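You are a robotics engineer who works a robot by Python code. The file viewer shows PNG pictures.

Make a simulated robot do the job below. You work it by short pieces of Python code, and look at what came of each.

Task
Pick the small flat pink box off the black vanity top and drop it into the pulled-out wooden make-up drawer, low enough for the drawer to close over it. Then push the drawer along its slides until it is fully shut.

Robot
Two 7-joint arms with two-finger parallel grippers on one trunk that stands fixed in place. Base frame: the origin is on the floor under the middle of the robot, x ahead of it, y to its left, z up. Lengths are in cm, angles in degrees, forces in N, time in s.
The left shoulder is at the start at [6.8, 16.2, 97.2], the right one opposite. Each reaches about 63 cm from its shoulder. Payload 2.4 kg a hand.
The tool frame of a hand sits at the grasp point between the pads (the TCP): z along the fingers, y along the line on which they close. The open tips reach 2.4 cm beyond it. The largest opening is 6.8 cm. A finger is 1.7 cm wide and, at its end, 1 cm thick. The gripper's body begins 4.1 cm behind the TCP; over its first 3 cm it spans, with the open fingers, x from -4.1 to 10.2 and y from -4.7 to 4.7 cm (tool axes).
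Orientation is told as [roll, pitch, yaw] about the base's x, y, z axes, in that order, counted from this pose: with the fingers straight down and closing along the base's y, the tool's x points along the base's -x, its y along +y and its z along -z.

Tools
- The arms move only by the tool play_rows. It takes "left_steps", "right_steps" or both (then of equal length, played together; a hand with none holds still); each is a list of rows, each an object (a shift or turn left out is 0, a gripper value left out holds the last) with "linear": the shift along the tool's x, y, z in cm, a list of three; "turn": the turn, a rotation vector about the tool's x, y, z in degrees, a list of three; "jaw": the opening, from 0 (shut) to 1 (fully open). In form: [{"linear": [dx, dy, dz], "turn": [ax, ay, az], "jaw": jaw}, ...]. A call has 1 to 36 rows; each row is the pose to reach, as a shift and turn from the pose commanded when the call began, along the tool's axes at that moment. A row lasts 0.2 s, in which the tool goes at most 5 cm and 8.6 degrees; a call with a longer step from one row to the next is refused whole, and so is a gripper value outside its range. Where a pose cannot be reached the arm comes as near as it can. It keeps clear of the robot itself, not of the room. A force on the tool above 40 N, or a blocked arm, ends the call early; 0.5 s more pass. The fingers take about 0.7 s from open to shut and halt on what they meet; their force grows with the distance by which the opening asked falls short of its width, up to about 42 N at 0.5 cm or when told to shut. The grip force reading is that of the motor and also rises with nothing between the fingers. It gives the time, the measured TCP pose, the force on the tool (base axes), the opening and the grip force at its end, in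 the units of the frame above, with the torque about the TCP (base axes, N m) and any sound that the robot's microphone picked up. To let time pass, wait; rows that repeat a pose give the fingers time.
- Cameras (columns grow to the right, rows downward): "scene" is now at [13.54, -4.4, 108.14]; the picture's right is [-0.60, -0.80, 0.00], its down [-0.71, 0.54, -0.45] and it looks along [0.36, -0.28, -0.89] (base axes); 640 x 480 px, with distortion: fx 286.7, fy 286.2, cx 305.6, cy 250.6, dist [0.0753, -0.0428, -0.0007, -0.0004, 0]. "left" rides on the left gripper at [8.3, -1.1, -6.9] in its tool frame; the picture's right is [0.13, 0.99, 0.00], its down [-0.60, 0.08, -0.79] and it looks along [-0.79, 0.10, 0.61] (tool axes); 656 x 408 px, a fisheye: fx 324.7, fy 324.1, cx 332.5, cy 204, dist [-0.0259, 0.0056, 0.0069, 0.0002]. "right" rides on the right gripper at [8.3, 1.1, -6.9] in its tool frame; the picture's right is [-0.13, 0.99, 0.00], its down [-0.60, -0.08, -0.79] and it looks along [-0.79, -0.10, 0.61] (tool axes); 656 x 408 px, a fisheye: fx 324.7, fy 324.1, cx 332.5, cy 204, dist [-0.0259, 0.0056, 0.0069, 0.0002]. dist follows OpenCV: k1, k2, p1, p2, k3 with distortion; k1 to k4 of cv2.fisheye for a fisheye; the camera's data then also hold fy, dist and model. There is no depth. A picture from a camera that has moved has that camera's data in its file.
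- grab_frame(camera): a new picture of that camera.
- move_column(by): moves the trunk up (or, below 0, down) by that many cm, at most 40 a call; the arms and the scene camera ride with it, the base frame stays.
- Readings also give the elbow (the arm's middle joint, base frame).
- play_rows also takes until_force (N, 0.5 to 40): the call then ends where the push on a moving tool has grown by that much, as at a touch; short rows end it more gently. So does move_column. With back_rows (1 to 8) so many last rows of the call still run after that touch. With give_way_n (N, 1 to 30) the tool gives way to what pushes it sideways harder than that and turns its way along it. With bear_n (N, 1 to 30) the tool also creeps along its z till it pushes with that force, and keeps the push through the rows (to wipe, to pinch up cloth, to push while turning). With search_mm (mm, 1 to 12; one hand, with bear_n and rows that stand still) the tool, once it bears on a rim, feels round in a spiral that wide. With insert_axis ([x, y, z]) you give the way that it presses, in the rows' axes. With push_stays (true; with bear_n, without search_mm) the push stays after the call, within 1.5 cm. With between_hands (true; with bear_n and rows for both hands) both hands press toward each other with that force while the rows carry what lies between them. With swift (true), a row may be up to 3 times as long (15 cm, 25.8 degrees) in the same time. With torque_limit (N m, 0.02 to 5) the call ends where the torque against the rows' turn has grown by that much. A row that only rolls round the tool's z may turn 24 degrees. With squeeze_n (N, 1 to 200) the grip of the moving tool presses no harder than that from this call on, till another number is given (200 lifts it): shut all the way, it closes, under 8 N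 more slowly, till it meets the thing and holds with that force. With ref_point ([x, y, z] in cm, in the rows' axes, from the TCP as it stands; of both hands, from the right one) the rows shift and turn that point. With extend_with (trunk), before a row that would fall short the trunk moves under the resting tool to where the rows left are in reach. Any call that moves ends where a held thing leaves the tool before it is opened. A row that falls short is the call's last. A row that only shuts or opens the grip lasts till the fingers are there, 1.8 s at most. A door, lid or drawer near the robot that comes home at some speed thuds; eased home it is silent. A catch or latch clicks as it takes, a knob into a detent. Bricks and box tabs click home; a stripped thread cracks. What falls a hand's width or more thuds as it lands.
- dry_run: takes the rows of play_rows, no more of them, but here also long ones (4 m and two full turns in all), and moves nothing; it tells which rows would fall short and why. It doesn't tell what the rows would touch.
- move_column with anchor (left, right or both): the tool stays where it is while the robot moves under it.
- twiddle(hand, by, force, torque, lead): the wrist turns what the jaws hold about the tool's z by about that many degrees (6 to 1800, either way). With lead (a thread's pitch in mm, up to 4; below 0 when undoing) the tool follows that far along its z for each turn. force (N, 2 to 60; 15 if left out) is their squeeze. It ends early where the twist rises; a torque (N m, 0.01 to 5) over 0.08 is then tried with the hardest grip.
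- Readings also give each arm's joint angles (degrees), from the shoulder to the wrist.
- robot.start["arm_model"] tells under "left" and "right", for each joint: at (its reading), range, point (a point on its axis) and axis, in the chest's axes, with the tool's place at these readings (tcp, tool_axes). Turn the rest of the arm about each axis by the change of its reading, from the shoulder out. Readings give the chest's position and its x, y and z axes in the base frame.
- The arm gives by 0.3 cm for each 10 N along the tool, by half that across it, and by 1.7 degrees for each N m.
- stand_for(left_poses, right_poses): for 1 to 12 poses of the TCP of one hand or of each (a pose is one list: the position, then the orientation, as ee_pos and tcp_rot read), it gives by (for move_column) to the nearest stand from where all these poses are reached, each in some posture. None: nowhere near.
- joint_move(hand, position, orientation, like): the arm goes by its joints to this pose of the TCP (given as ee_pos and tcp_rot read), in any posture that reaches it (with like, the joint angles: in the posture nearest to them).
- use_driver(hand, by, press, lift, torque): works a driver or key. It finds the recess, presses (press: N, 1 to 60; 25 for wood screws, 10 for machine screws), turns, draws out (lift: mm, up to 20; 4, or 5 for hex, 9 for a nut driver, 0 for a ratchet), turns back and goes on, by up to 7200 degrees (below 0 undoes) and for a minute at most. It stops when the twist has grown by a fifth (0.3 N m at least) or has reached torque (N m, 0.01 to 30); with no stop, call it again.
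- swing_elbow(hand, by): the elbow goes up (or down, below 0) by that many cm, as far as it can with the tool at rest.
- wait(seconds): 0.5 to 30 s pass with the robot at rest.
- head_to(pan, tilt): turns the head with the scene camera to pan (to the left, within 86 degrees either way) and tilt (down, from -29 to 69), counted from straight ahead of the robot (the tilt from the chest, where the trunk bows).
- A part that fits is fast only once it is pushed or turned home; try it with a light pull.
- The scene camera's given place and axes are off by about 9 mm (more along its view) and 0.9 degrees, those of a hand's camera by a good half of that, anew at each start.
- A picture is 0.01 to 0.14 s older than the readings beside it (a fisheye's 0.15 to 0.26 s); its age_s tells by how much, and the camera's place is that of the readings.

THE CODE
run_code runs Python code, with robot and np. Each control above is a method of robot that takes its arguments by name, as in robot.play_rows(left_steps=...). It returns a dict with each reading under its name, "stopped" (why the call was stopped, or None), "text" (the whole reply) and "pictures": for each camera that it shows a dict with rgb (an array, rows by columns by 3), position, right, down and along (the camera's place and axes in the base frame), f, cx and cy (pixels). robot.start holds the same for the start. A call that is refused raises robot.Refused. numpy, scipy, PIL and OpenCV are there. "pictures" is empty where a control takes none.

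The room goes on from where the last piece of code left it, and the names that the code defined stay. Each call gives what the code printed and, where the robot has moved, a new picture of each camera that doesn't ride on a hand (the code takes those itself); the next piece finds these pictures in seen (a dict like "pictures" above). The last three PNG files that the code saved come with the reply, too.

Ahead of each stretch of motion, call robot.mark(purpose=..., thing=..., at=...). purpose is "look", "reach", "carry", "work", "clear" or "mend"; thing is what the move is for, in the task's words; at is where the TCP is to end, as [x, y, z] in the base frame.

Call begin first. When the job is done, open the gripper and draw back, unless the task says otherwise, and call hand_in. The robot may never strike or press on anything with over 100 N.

Request:
begin()

```text
The code runs in /workdir/runs/start0.
time_s: 0.0
left_ee_pos: [27.57, -3.8, 106.06]
left_tcp_rot: [0.1, 0.0, 0.0]
left_wrist_force: [0.2, -0.7, -0.1]
left_ft_torque: [0.04, -0.02, 0.03]
left_opening: 6.78
left_gripper_force: 0.0
left_joint angles: [137.2, 5.0, -68.3, 82.1, 125.7, -115.0, 92.4]
left_elbow: [25.4, 15.42, 112.15]
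right_ee_pos: [23.98, -22.24, 96.49]
right_tcp_rot: [0.0, 0.1, -0.1]
right_wrist_force: [-0.5, -0.8, -0.1]
right_ft_torque: [-0.01, 0.03, 0.0]
right_opening: 6.82
right_gripper_force: 0.1
right_joint angles: [135.8, 75.3, -79.7, 130.8, 127.9, -115.2, 65.0]
right_elbow: [13.63, -38.63, 102.48]
trunk travel left (down, up): [-18.8, 66.1]
chest position: [5.36, -0.17, 97.53]
chest axes: [[0.9801, 0.0002, -0.1986], [0.0002, 1.0, 0.0019], [0.1986, -0.0019, 0.9801]]
head pan, tilt: [-37.2, 62.8]
at 0 s; pictures: scene
```

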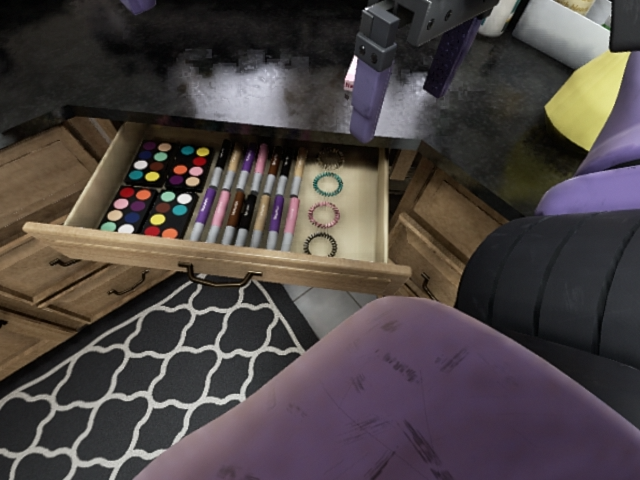

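```python
import numpy as np, cv2
from PIL import Image
print(robot.start.keys())
print(robot.start['text'])
print(robot.start['arm_model'])
P={}
for c in ['scene','left','right']:
    r=robot.grab_frame(camera=c)
    p=r['pictures'][c]; P[c]=p
    print(c,{k:v for k,v in p.items() if k!='rgb'})
    im=Image.fromarray(p['rgb']); im=im.resize((im.width*2,im.height*2),Image.LANCZOS); im.save(f'{c}0.png')
```

```text
dict_keys(['stopped', 'text', 'time_s', 'left_ee_pos', 'left_tcp_rot', 'left_wrist_force', 'left_ft_torque', 'left_opening', 'left_gripper_force', 'left_joint angles', 'left_elbow', 'right_ee_pos', 'right_tcp_rot', 'right_wrist_force', 'right_ft_torque', 'right_opening', 'right_gripper_force', 'right_joint angles', 'right_elbow', 'trunk travel left (down, up)', 'chest position', 'chest axes', 'head pan, tilt', 'pictures', 'arm_model'])
time_s: 0.0
left_ee_pos: [27.57, -3.8, 106.06]
left_tcp_rot: [0.1, 0.0, 0.0]
left_wrist_force: [0.2, -0.7, -0.1]
left_ft_torque: [0.04, -0.02, 0.03]
left_opening: 6.78
left_gripper_force: 0.0
left_joint angles: [137.2, 5.0, -68.3, 82.1, 125.7, -115.0, 92.4]
left_elbow: [25.4, 15.42, 112.15]
right_ee_pos: [23.98, -22.24, 96.49]
right_tcp_rot: [0.0, 0.1, -0.1]
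right_wrist_force: [-0.5, -0.8, -0.1]
right_ft_torque: [-0.01, 0.03, 0.0]
right_opening: 6.82
right_gripper_force: 0.1
right_joint angles: [135.8, 75.3, -79.7, 130.8, 127.9, -115.2, 65.0]
right_elbow: [13.63, -38.63, 102.48]
trunk travel left (down, up): [-18.8, 66.1]
chest position: [5.36, -0.17, 97.53]
chest axes: [[0.9801, 0.0002, -0.1986], [0.0002, 1.0, 0.0019], [0.1986, -0.0019, 0.9801]]
head pan, tilt: [-37.2, 62.8]
{'left': {'at': [137.16, 4.96, -68.32, 82.06, 125.72, -115.04, 92.38], 'range': [[-66.0, 170.0], [-23.0, 147.0], [-147.0, 147.0], [2.0, 144.0], [-164.0, 164.0], [-115.0, 115.0], [-172.0, 172.0]], 'point': [[1.55, 10.3, -0.05], [1.55, 16.41, -0.06], [6.39, 17.04, 5.2], [17.1, 16.08, 18.3], [18.06, 10.26, 22.98], [16.22, -3.32, 29.12], [17.33, -3.33, 23.74]], 'axis': [[-0.0004, -1.0, 0.0019], [-0.7364, 0.0015, 0.6765], [-0.674, -0.0876, -0.7335], [0.7058, -0.3694, -0.6045], [0.1228, 0.9041, -0.4092], [-0.9785, 0.0415, -0.202], [-0.2021, 0.0025, 0.9794]], 'slides': [False, False, False, False, False, False, False], 'tcp': [19.58, -3.36, 12.87], 'tool_axes': [[-0.9794, 0.0, -0.2021], [0.0005, 1.0, -0.0024], [0.2021, -0.0025, -0.9794]]}, 'right': {'at': [135.81, 75.33, -79.73, 130.8, 127.86, -115.25, 65.01], 'range': [[-66.0, 170.0], [-23.0, 147.0], [-147.0, 147.0], [2.0, 144.0], [-164.0, 164.0], [-115.0, 115.0], [-172.0, 172.0]], 'point': [[1.54, -9.92, -0.01], [1.54, -16.04, 0.0], [2.8, -22.98, 1.32], [7.13, -38.52, 6.52], [10.42, -34.2, 11.75], [14.75, -21.86, 19.14], [15.86, -21.88, 13.75]], 'axis': [[-0.0004, -1.0, 0.0019], [0.7203, -0.0016, -0.6937], [0.1753, -0.9671, 0.1842], [-0.8284, -0.0438, 0.5584], [0.2881, 0.8216, 0.4919], [0.8877, -0.4218, 0.1847], [0.202, -0.0036, -0.9794]], 'slides': [False, False, False, False, False, False, False], 'tcp': [18.1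, -21.92, 2.88], 'tool_axes': [[-0.9794, -0.0007, -0.202], [0.0, 1.0, -0.0037], [0.202, -0.0036, -0.9794]]}}
scene {'position': array([ 13.54,  -4.4 , 108.14]), 'right': array([-0.6046, -0.7966,  0.0013]), 'down': array([-0.7103,  0.5384, -0.4534]), 'along': array([ 0.3605, -0.275 , -0.8913]), 'f': 286.7, 'cx': 305.6, 'cy': 250.6, 'fy': 286.2, 'dist': array([ 0.0753, -0.0428, -0.0007, -0.0004,  0.    ]), 'model': 'radial', 'age_s': 0.017}
left {'position': array([ 18.99,  -4.76, 112.91]), 'right': array([-0.1273,  0.9918,  0.0016]), 'down': array([0.6053, 0.0764, 0.7924]), 'along': array([ 0.7858,  0.1017, -0.61  ]), 'f': 324.7, 'cx': 332.5, 'cy': 204.0, 'fy': 324.1, 'dist': array([-0.0259,  0.0056,  0.0069,  0.0002]), 'model': 'fisheye', 'age_s': 0.25}
right {'position': array([ 15.69, -21.29, 103.44]), 'right': array([ 1.308e-01,  9.914e-01, -3.000e-04]), 'down': array([ 0.6043, -0.0795,  0.7927]), 'along': array([ 0.7859, -0.1038, -0.6096]), 'f': 324.7, 'cx': 332.5, 'cy': 204.0, 'fy': 324.1, 'dist': array([-0.0259,  0.0056,  0.0069,  0.0002]), 'model': 'fisheye', 'age_s': 0.228}
at 0 s; pictures: scene0.png, left0.png, right0.png
```

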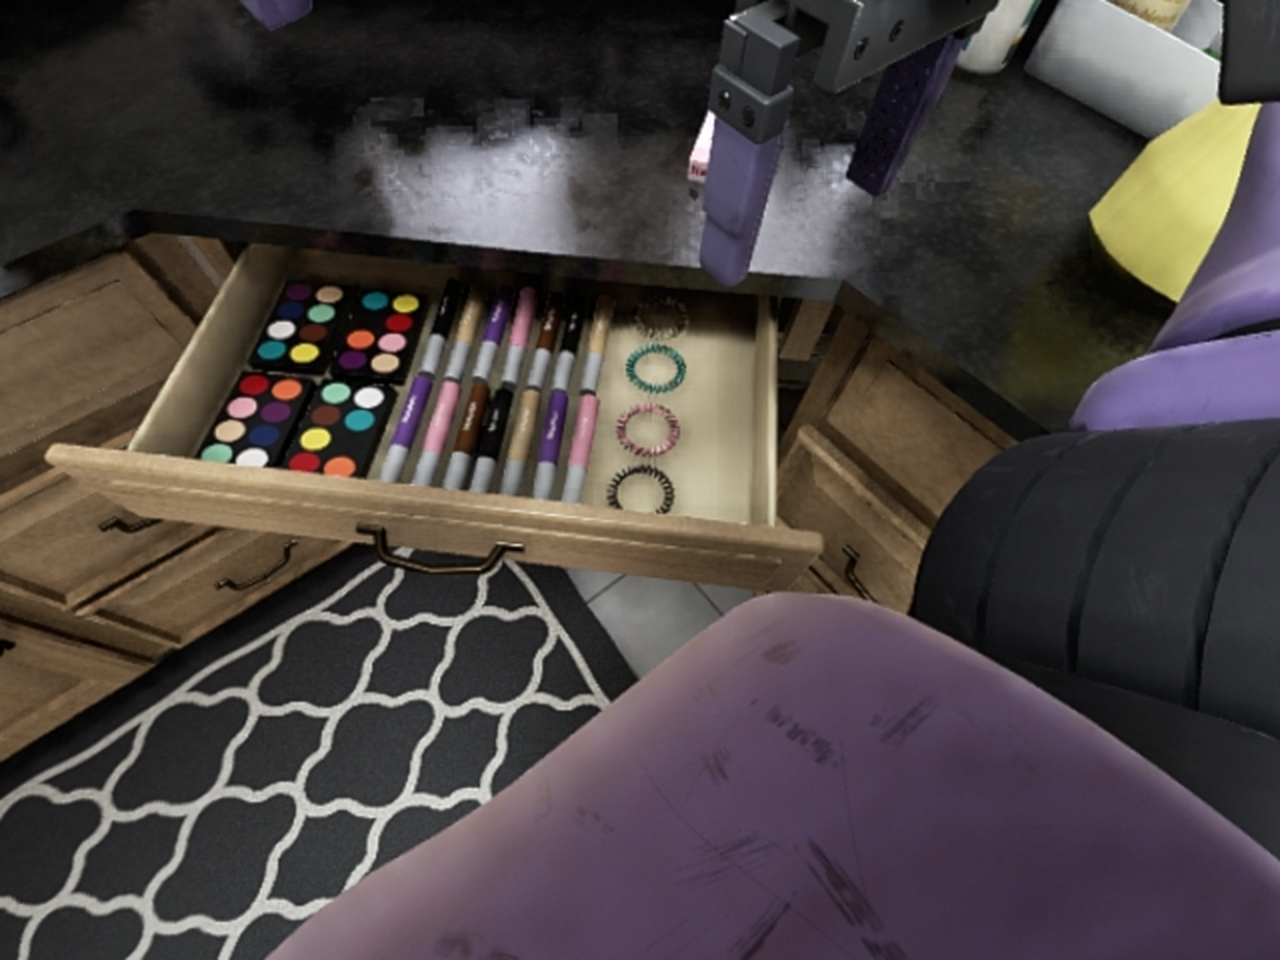

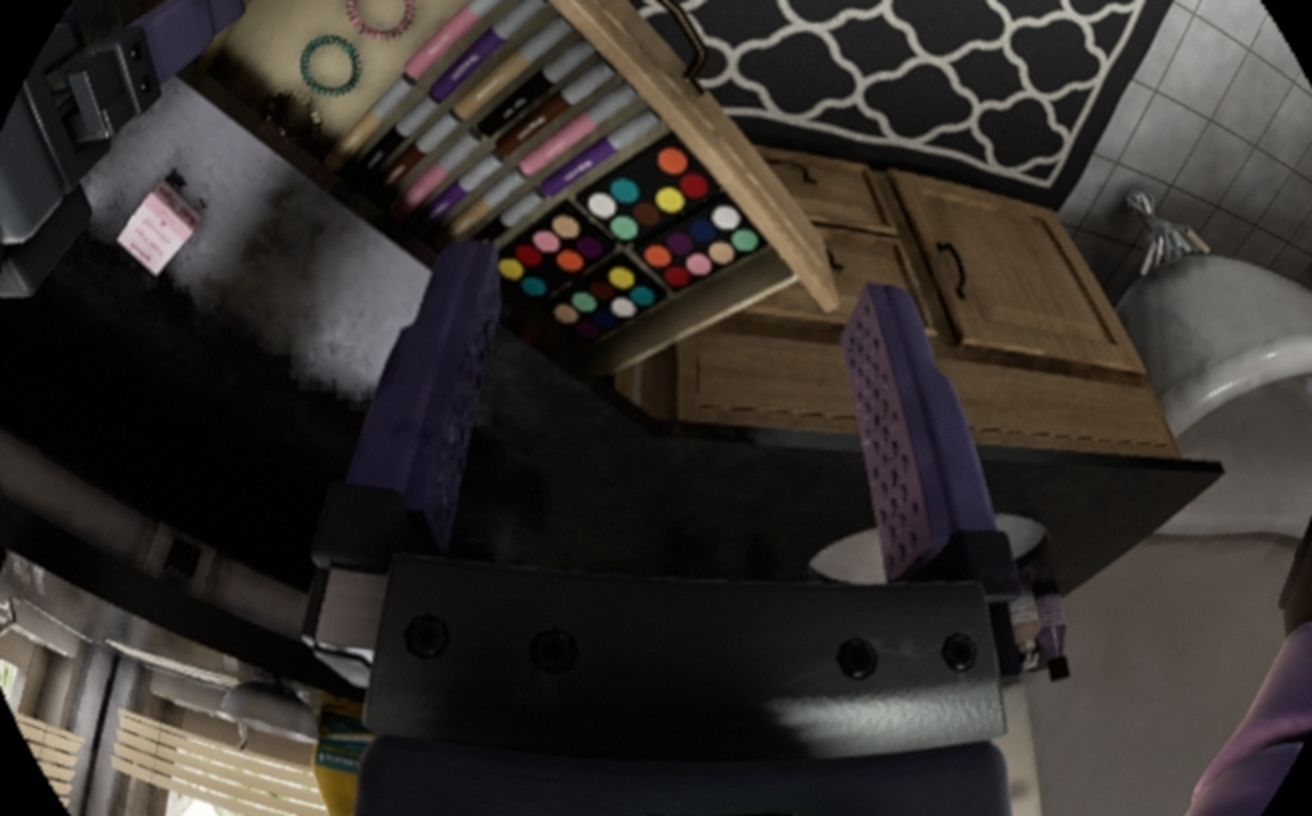

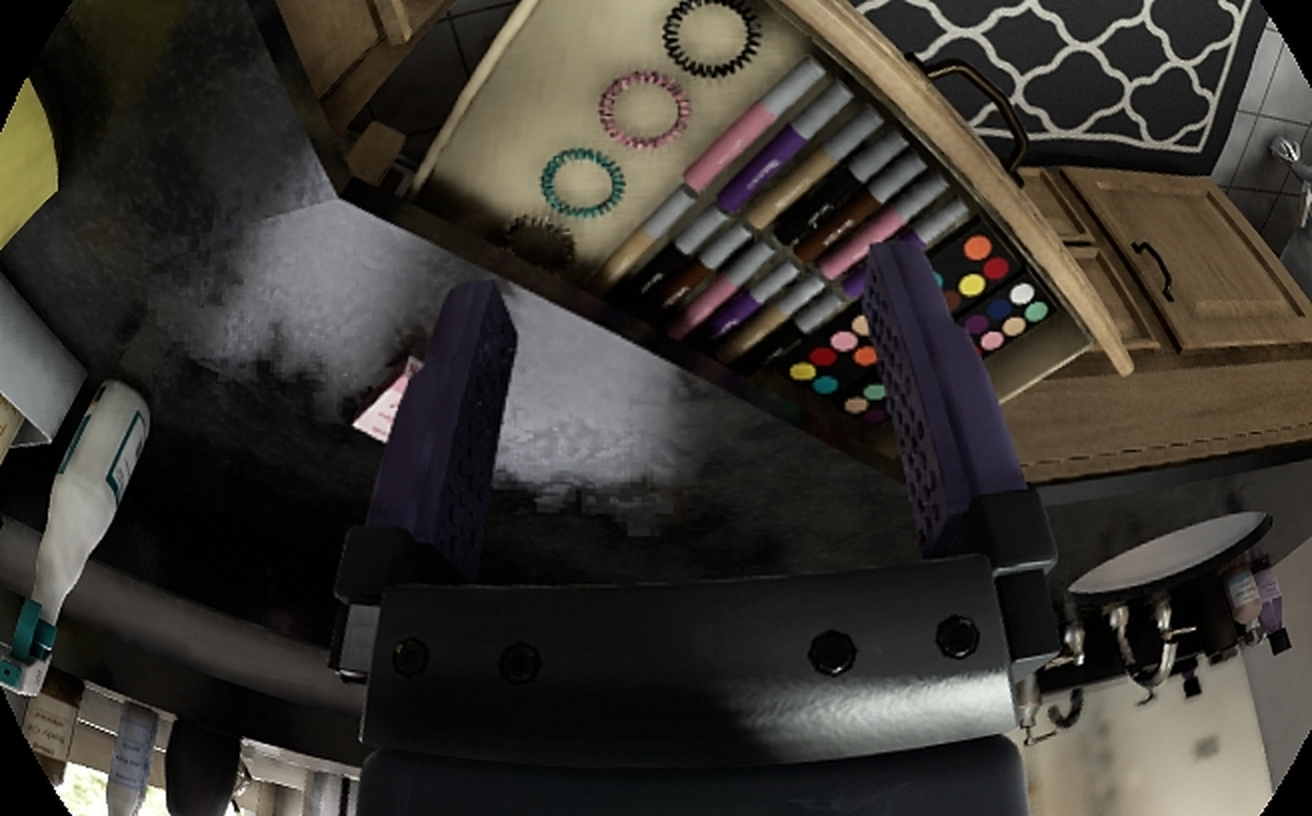

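```python
from PIL import ImageDraw
from scipy.spatial.transform import Rotation as Rot
def K(p): return np.array([[p['f'],0,p['cx']],[0,p['fy'],p['cy']],[0,0,1.]])
def Rc(p): return np.stack([p['right'],p['down'],p['along']],1)
def ray(p,u,v):
    pt=np.array([[[u,v]]],float)
    if p['model']=='fisheye': n=cv2.fisheye.undistortPoints(pt,K(p),np.array(p['dist'],float).reshape(4,1))[0,0]
    else: n=cv2.undistortPoints(pt,K(p),np.array(p['dist'],float))[0,0]
    d=Rc(p)@np.array([n[0],n[1],1.]); return np.array(p['position'],float),d/np.linalg.norm(d)
def proj(p,X):
    X=np.atleast_2d(np.array(X,float)); Xc=(X-p['position'])@Rc(p)
    if p['model']=='fisheye': uv,_=cv2.fisheye.projectPoints(Xc.reshape(-1,1,3),np.zeros(3),np.zeros(3),K(p),np.array(p['dist'],float).reshape(4,1))
    else: uv,_=cv2.projectPoints(Xc.reshape(-1,1,3),np.zeros(3),np.zeros(3),K(p),np.array(p['dist'],float))
    return uv.reshape(-1,2)
def tri(obs):
    A=np.zeros((3,3));b=np.zeros(3);rs=[]
    for p,u,v in obs:
        o,d=ray(p,u,v);M=np.eye(3)-np.outer(d,d);A+=M;b+=M@o;rs.append((o,M))
    X=np.linalg.solve(A,b);return X,[round(float(np.linalg.norm(M@(X-o))),2) for o,M in rs]
def onz(p,u,v,z):
    o,d=ray(p,u,v);return o+d*(z-o[2])/d[2]
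def crop(p,box,s,name,gamma=1.0,grid=10,pts=None):
    a=p['rgb'].astype(float)/255; a=(a**gamma*255).astype(np.uint8)
    im=Image.fromarray(a).crop(box); im=im.resize((im.width*s,im.height*s),Image.BICUBIC)
    d=ImageDraw.Draw(im)
    if grid:
        for x in range((box[0]+grid-1)//grid*grid,box[2],grid):
            X=(x-box[0]+.5)*s; d.line([(X,0),(X,8)],fill=(0,255,0)); d.text((X+2,8),str(x),fill=(0,255,0))
        for y in range((box[1]+grid-1)//grid*grid,box[3],grid):
            Y=(y-box[1]+.5)*s; d.line([(0,Y),(8,Y)],fill=(0,255,0)); d.text((10,Y-5),str(y),fill=(0,255,0))
    if pts is not None:
        for u,v in pts:
            X=(u-box[0]+.5)*s;Y=(v-box[1]+.5)*s; d.ellipse([X-2,Y-2,X+2,Y+2],fill=(0,255,255))
    im.save(name)
crop(P['left'],(40,70,120,150),12,'a.png')
crop(P['right'],(160,160,240,240),12,'b.png')
crop(P['scene'],(320,35,400,115),12,'c.png')
```

```text
at 0 s; pictures: a.png, b.png, c.png
```

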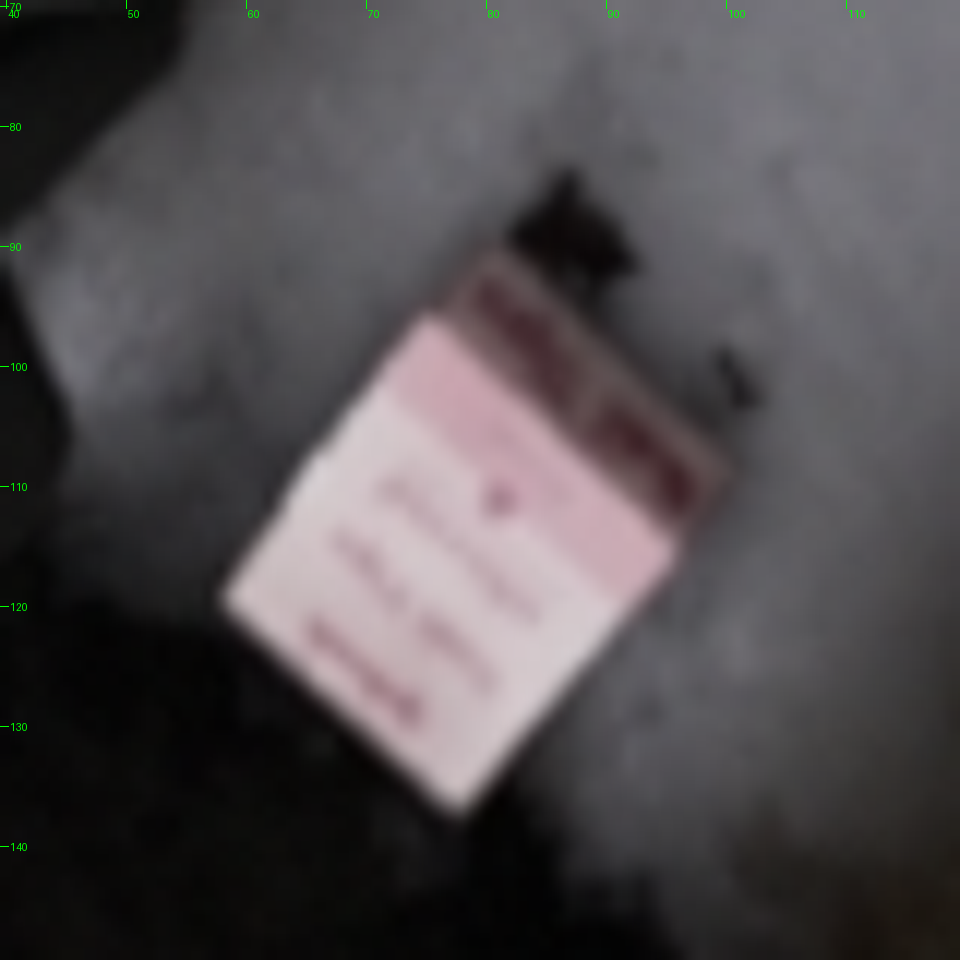

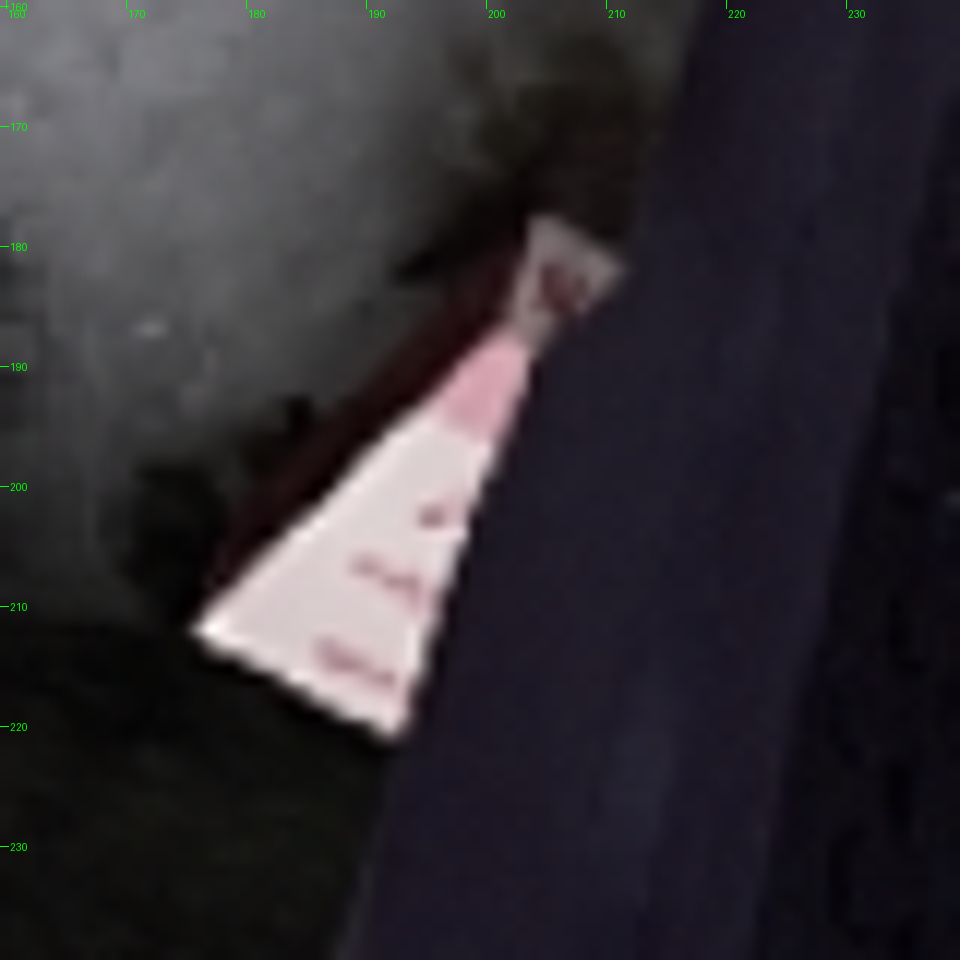

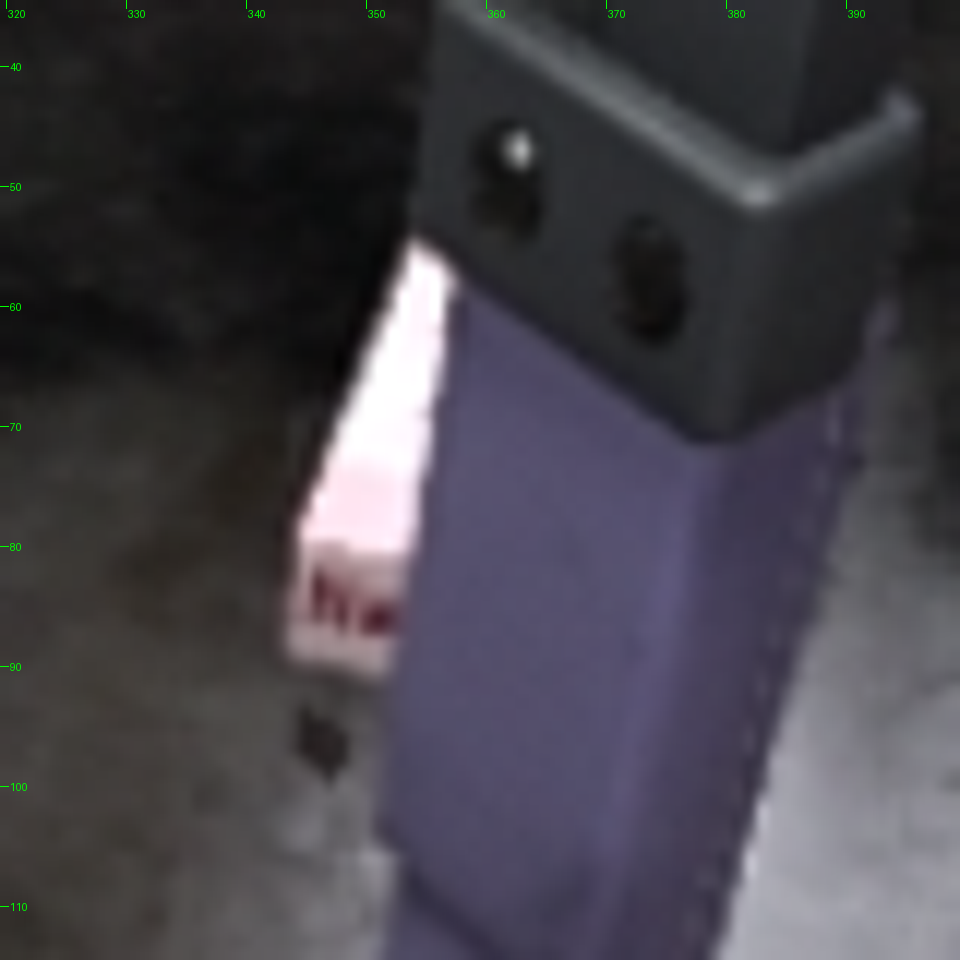

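```python
L,R_,S=P['left'],P['right'],P['scene']
print('near-right top',tri([(L,75,95.3),(R_,201.6,186.5)]))
print('near-right bot',tri([(L,80.5,89.7),(R_,204,177)]))
print('far-right top',tri([(L,57.5,119.5),(R_,175.3,212)]))
print('near-left top',tri([(L,96.2,115.2),(S,344.2,79.3)]))
print('near-left bot',tri([(L,101,108.7),(S,343.2,89.2)]))
crop(L,(90,0,440,230),4,'a.png',0.7,20)
crop(R_,(150,0,590,260),3,'b.png',0.7,20)
crop(S,(10,90,440,310),3,'c.png',0.7,20)
```

```text
near-right top (array([ 41.76212172, -40.89153206,  78.60750489]), [0.24, 0.24])
near-right bot (array([ 42.09372454, -41.25173872,  76.65067728]), [0.26, 0.26])
far-right top (array([ 46.36502606, -47.59375945,  78.56161891]), [0.28, 0.28])
near-left top (array([ 43.49644555, -34.70283537,  81.2862359 ]), [0.35, 0.35])
near-left bot (array([ 43.54401978, -34.78603605,  79.71666453]), [0.34, 0.34])
at 0 s; pictures: a.png, b.png, c.png
```

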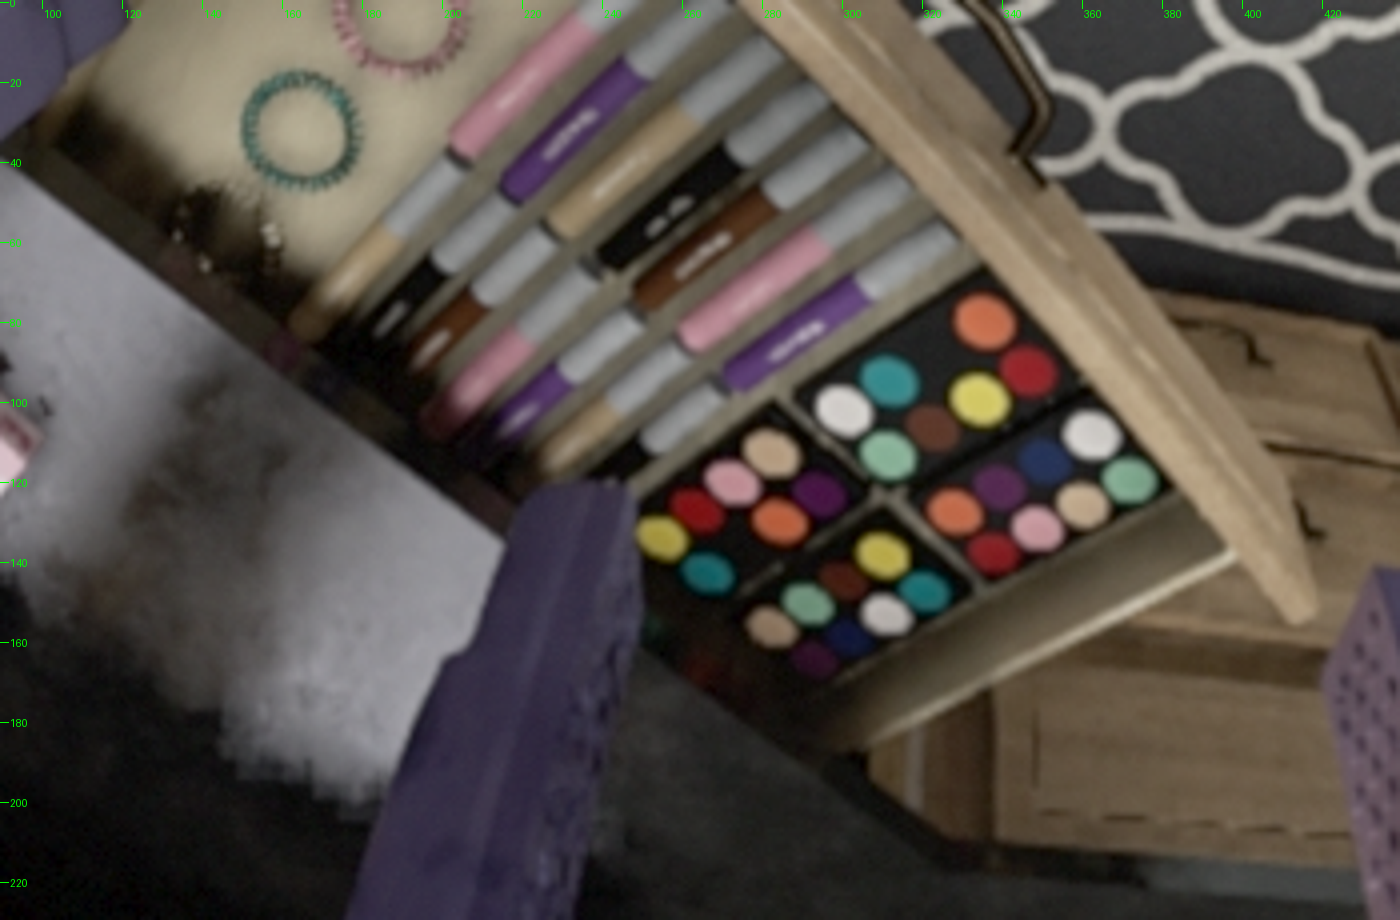

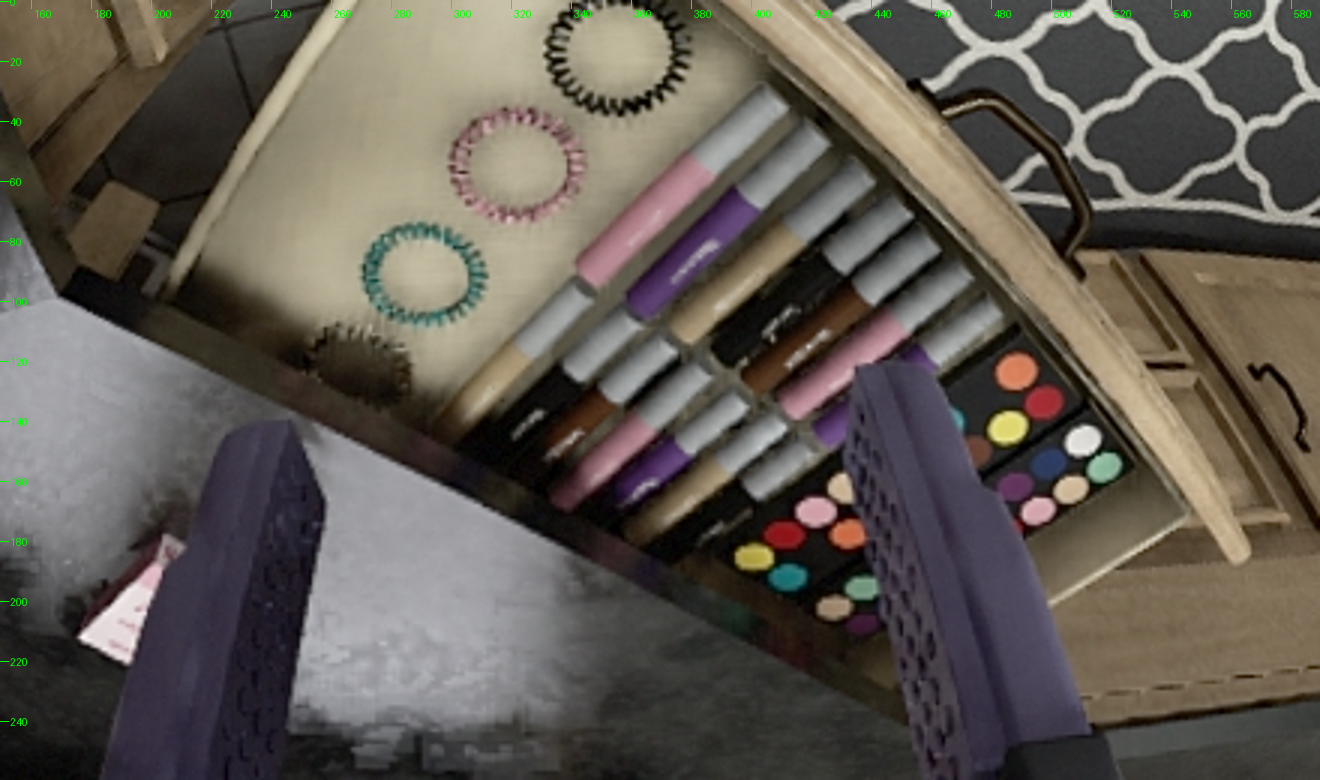

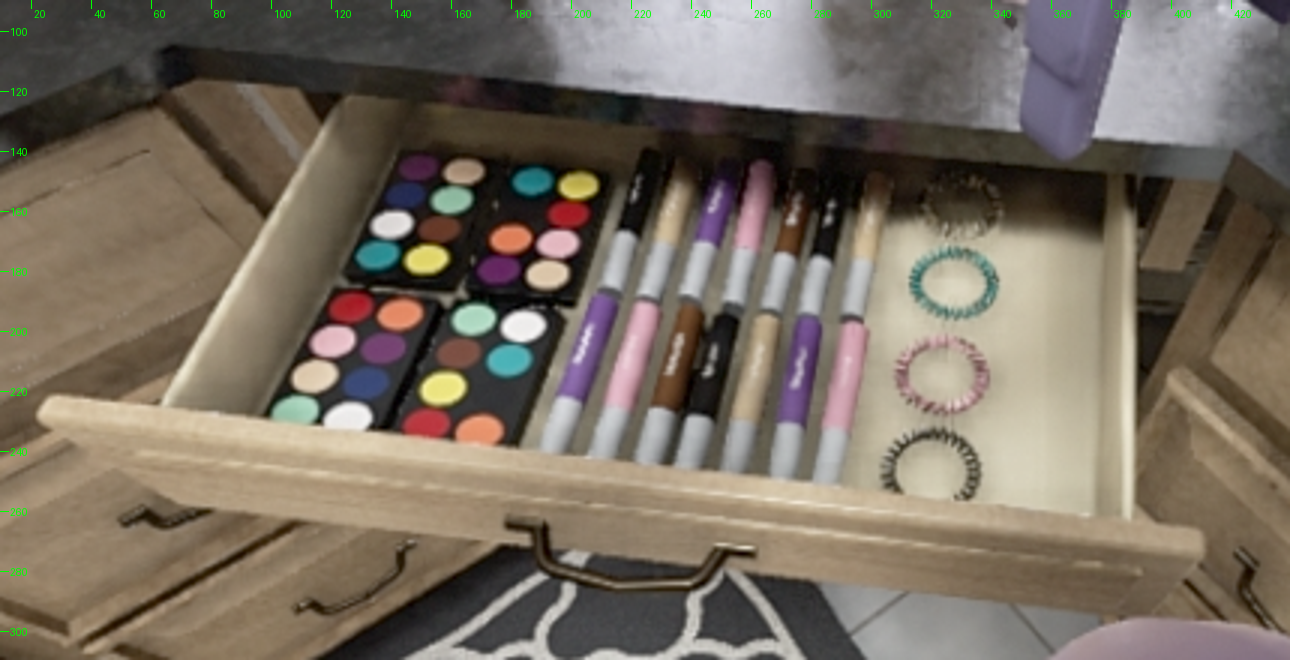

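```python
from scipy.optimize import least_squares
fL=lambda X,Y:('L',90+X/4-.5,Y/4-.5); fR=lambda X,Y:('R',150+X/3-.5,Y/3-.5); fS=lambda X,Y:('S',10+X/3-.5,90+Y/3-.5)
obs={
'teal ring':[fL(301,131),fR(424,275),fS(953,283)],
'pink ring':[fR(517,165),fS(942,375)],
'black ring':[fR(617,54),fS(931,472)],
'orangeF':[fL(985,322),fR(1016,371),fS(479,431)],
'redF':[fL(1028,371),fR(1044,402),fS(426,425)],
'yellowF':[fL(979,399),fR(1007,428),fS(443,388)],
'whiteF':[fL(1091,435),fR(1083,440),fS(348,418)],
'mintF':[fL(1130,480),fR(1104,467),fS(295,412)],
'beige':[fL(1082,505),fR(1071,489),fS(315,376)],
'pink':[fL(1037,528),fR(1038,510),fS(333,341)],
'yellowB':[fL(662,537),fR(754,557),fS(578,185)],
'tealB':[fL(708,573),fR(788,577),fS(533,181)],
'redB':[fL(697,511),fR(784,535),fS(568,214)],
'pinkB':[fL(733,483),fR(816,512),fS(558,243)],
'beigeB':[fL(772,627),fR(834,607),fS(464,171)],
'mintB':[fL(808,604),fR(863,587),fS(452,200)],
'wallL_front':[fL(1235,555),fR(1187,514)],
'cornerR':[fR(58,296),fS(1235,150)],
'b_nr_t':[('L',75,95.3),('R',201.6,186.5)],
'b_nr_b':[('L',80.5,89.7),('R',204,177)],
'b_fr_t':[('L',57.5,119.5),('R',175.3,212)],
'b_nl_t':[('L',96.2,115.2),('S',344.2,79.3)],
'b_nl_b':[('L',101,108.7),('S',343.2,89.2)],
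}
cams={'L':L,'R':R_,'S':S}
def adj(p,d):
    q=dict(p); M=Rc(p)@Rot.from_rotvec(np.radians(d[3:])).as_matrix()
    q['position']=np.array(p['position'])+Rc(p)@d[:3]; q['right'],q['down'],q['along']=M.T; return q
names=list(obs)
X0=np.array([tri([(cams[c],u,v) for c,u,v in obs[n]])[0] for n in names])
sig={'L':[.3,.3,.4,.3,.3,.3],'R':[.3,.3,.4,.3,.3,.3],'S':[.5,.5,.8,.5,.5,.5]}
def res(x):
    cs={c:adj(cams[c],x[6*i:6*i+6]) for i,c in enumerate('LRS')}
    X=x[18:].reshape(-1,3);r=[]
    for n,Xi in zip(names,X):
        for c,u,v in obs[n]: r+=list((proj(cs[c],Xi)[0]-[u,v])/0.5)
    for i,c in enumerate('LRS'): r+=list(x[6*i:6*i+6]/sig[c])
    D=dict(zip(names,X))
    zs=np.array([D[n][2] for n in names[3:16]]); r+=list((zs-zs.mean())/0.15)
    r+=[(D['b_nr_t'][2]-D['b_nl_t'][2])/.1,(D['b_nr_t'][2]-D['b_fr_t'][2])/.1,(D['b_nr_b'][2]-D['b_nl_b'][2])/.1,(D['b_nr_b'][2]-D['cornerR'][2])/.1]
    return np.array(r)
sol=least_squares(res,np.r_[np.zeros(18),X0.ravel()],loss='soft_l1')
print(sol.cost,sol.x[:18].reshape(3,6).round(2))
C={c:adj(cams[c],sol.x[6*i:6*i+6]) for i,c in enumerate('LRS')}
D=dict(zip(names,sol.x[18:].reshape(-1,3)))
for n,x0 in zip(names,X0): print(n,D[n].round(2),x0.round(2),[ (proj(C[c],D[n])[0]-[u,v]).round(1).tolist() for c,u,v in obs[n]])
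```

```text
6.36088216593393 [[-0.09  0.11  0.11 -0.2  -0.1  -0.24]
 [ 0.12 -0.1   0.13 -0.02  0.01 -0.1 ]
 [ 0.39  0.14 -1.64 -0.52  0.23  0.26]]
teal ring [ 39.15 -30.12  64.83] [ 39.31 -29.96  64.72] [[0.0, 0.1], [0.1, 0.1], [0.2, 0.2]]
pink ring [ 34.05 -25.01  64.88] [ 35.01 -25.2   63.79] [[0.0, 0.1], [0.0, 0.1]]
black ring [ 29.33 -20.29  64.78] [ 29.95 -20.31  64.29] [[-0.0, -0.3], [-0.2, -0.3]]
orangeF [46.79 -0.85 65.75] [46.37 -1.01 66.33] [[-0.1, 0.0], [-0.0, 0.1], [-0.0, 0.2]]
redF [48.98  1.32 65.76] [48.48  1.1  66.38] [[0.1, -0.0], [-0.1, 0.0], [-0.0, 0.0]]
yellowF [50.77 -0.55 65.75] [50.32 -0.7  66.27] [[0.1, 0.1], [0.0, -0.2], [0.0, -0.1]]
whiteF [51.96  4.6  65.79] [51.3   4.27 66.53] [[0.1, 0.0], [-0.2, 0.2], [0.0, 0.3]]
mintF [54.23  6.81 65.75] [53.61  6.47 66.38] [[-0.2, -0.0], [-0.0, -0.1], [-0.2, 0.1]]
beige [55.98  4.95 65.76] [55.36  4.67 66.35] [[0.1, -0.2], [-0.2, -0.1], [-0.2, -0.2]]
pink [57.71  3.14 65.76] [57.12  2.91 66.28] [[0.1, 0.1], [-0.1, -0.0], [0.1, -0.0]]
yellowB [ 60.31 -14.68  65.72] [ 60.28 -14.6   65.66] [[-0.1, 0.1], [0.1, 0.1], [0.1, 0.1]]
tealB [ 62.46 -12.46  65.71] [ 62.43 -12.39  65.64] [[-0.1, -0.0], [0.2, -0.0], [0.0, -0.1]]
redB [ 58.52 -12.93  65.7 ] [ 58.51 -12.86  65.63] [[-0.1, -0.0], [0.2, -0.0], [0.1, -0.1]]
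pinkB [ 56.65 -11.18  65.74] [ 56.46 -11.12  65.88] [[0.0, 0.1], [0.0, -0.1], [0.0, -0.0]]
beigeB [65.88 -9.19 65.73] [65.67 -9.15 65.8 ] [[-0.1, 0.1], [0.1, 0.0], [0.0, 0.1]]
mintB [64.05 -7.43 65.7 ] [63.92 -7.4  65.71] [[-0.1, -0.0], [0.2, -0.0], [0.0, -0.1]]
wallL_front [54.96 11.58 69.26] [54.85 11.67 69.24] [[0.2, -0.2], [-0.1, 0.3]]
cornerR [ 29.98 -40.34  76.57] [ 32.36 -43.3   72.85] [[0.0, -0.1], [-0.0, -0.1]]
b_nr_t [ 42.14 -41.08  78.49] [ 41.76 -40.89  78.61] [[0.2, -0.1], [-0.1, 0.1]]
b_nr_b [ 42.43 -41.41  76.58] [ 42.09 -41.25  76.65] [[0.0, -0.0], [-0.0, 0.0]]
b_fr_t [ 46.77 -47.83  78.48] [ 46.37 -47.59  78.56] [[-0.1, -0.0], [0.1, 0.0]]
b_nl_t [ 46.23 -38.26  78.5 ] [ 43.5  -34.7   81.29] [[-0.0, 0.1], [0.0, 0.1]]
b_nl_b [ 46.42 -38.51  76.58] [ 43.54 -34.79  79.72] [[-0.0, 0.0], [0.0, 0.1]]
at 0 s; pictures: none, as the robot has not moved
```

```python
crop(C['S'],(290,120,430,310),6,'a.png',0.7,10)
crop(C['R'],(140,0,330,130),7,'b.png',0.7,10)
crop(C['S'],(10,200,290,310),5,'c.png',0.7,10)
bt=[onz(C['L'],u,v,78.5) for u,v in [(75,95.3),(96.2,115.2),(77.7,138),(57.5,119.5)]]
bt=np.array(bt);print(bt.round(2),bt.mean(0))
for i in range(4):
    d=bt[(i+1)%4]-bt[i];print(np.linalg.norm(d),np.degrees(np.arctan2(d[1],d[0])))
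e=[onz(C['S'],*fS(X,Y)[1:],76.58) for X,Y in [(170,45),(600,91),(1000,131),(1235,150)]]
print(np.array(e).round(2)); d=e[0]-e[-1];print(np.degrees(np.arctan2(d[1],d[0])))
e=[onz(C['R'],*fR(X,Y)[1:],76.58) for X,Y in [(58,296),(310,422),(600,572)]]
print(np.array(e).round(2)); d=e[-1]-e[0];print(np.degrees(np.arctan2(d[1],d[0])))
```

```text
[[ 42.14 -41.12  78.5 ]
 [ 46.21 -38.25  78.5 ]
 [ 51.08 -44.89  78.5 ]
 [ 46.77 -47.78  78.5 ]] [ 46.55244763 -43.00861186  78.5       ]
4.9769361697281616 35.192556580108295
8.23471484896554 -53.71492275199567
5.193198817124432 -146.12309077700215
8.114186598503949 124.78383129197991
[[ 70.63   0.59  76.58]
 [ 53.76 -16.32  76.58]
 [ 38.51 -31.66  76.58]
 [ 29.95 -40.31  76.58]]
45.15748202165205
[[ 29.98 -40.34  76.58]
 [ 37.57 -32.96  76.58]
 [ 47.6  -23.19  76.58]]
44.242600682513796
at 0 s; pictures: a.png, b.png, c.png
```

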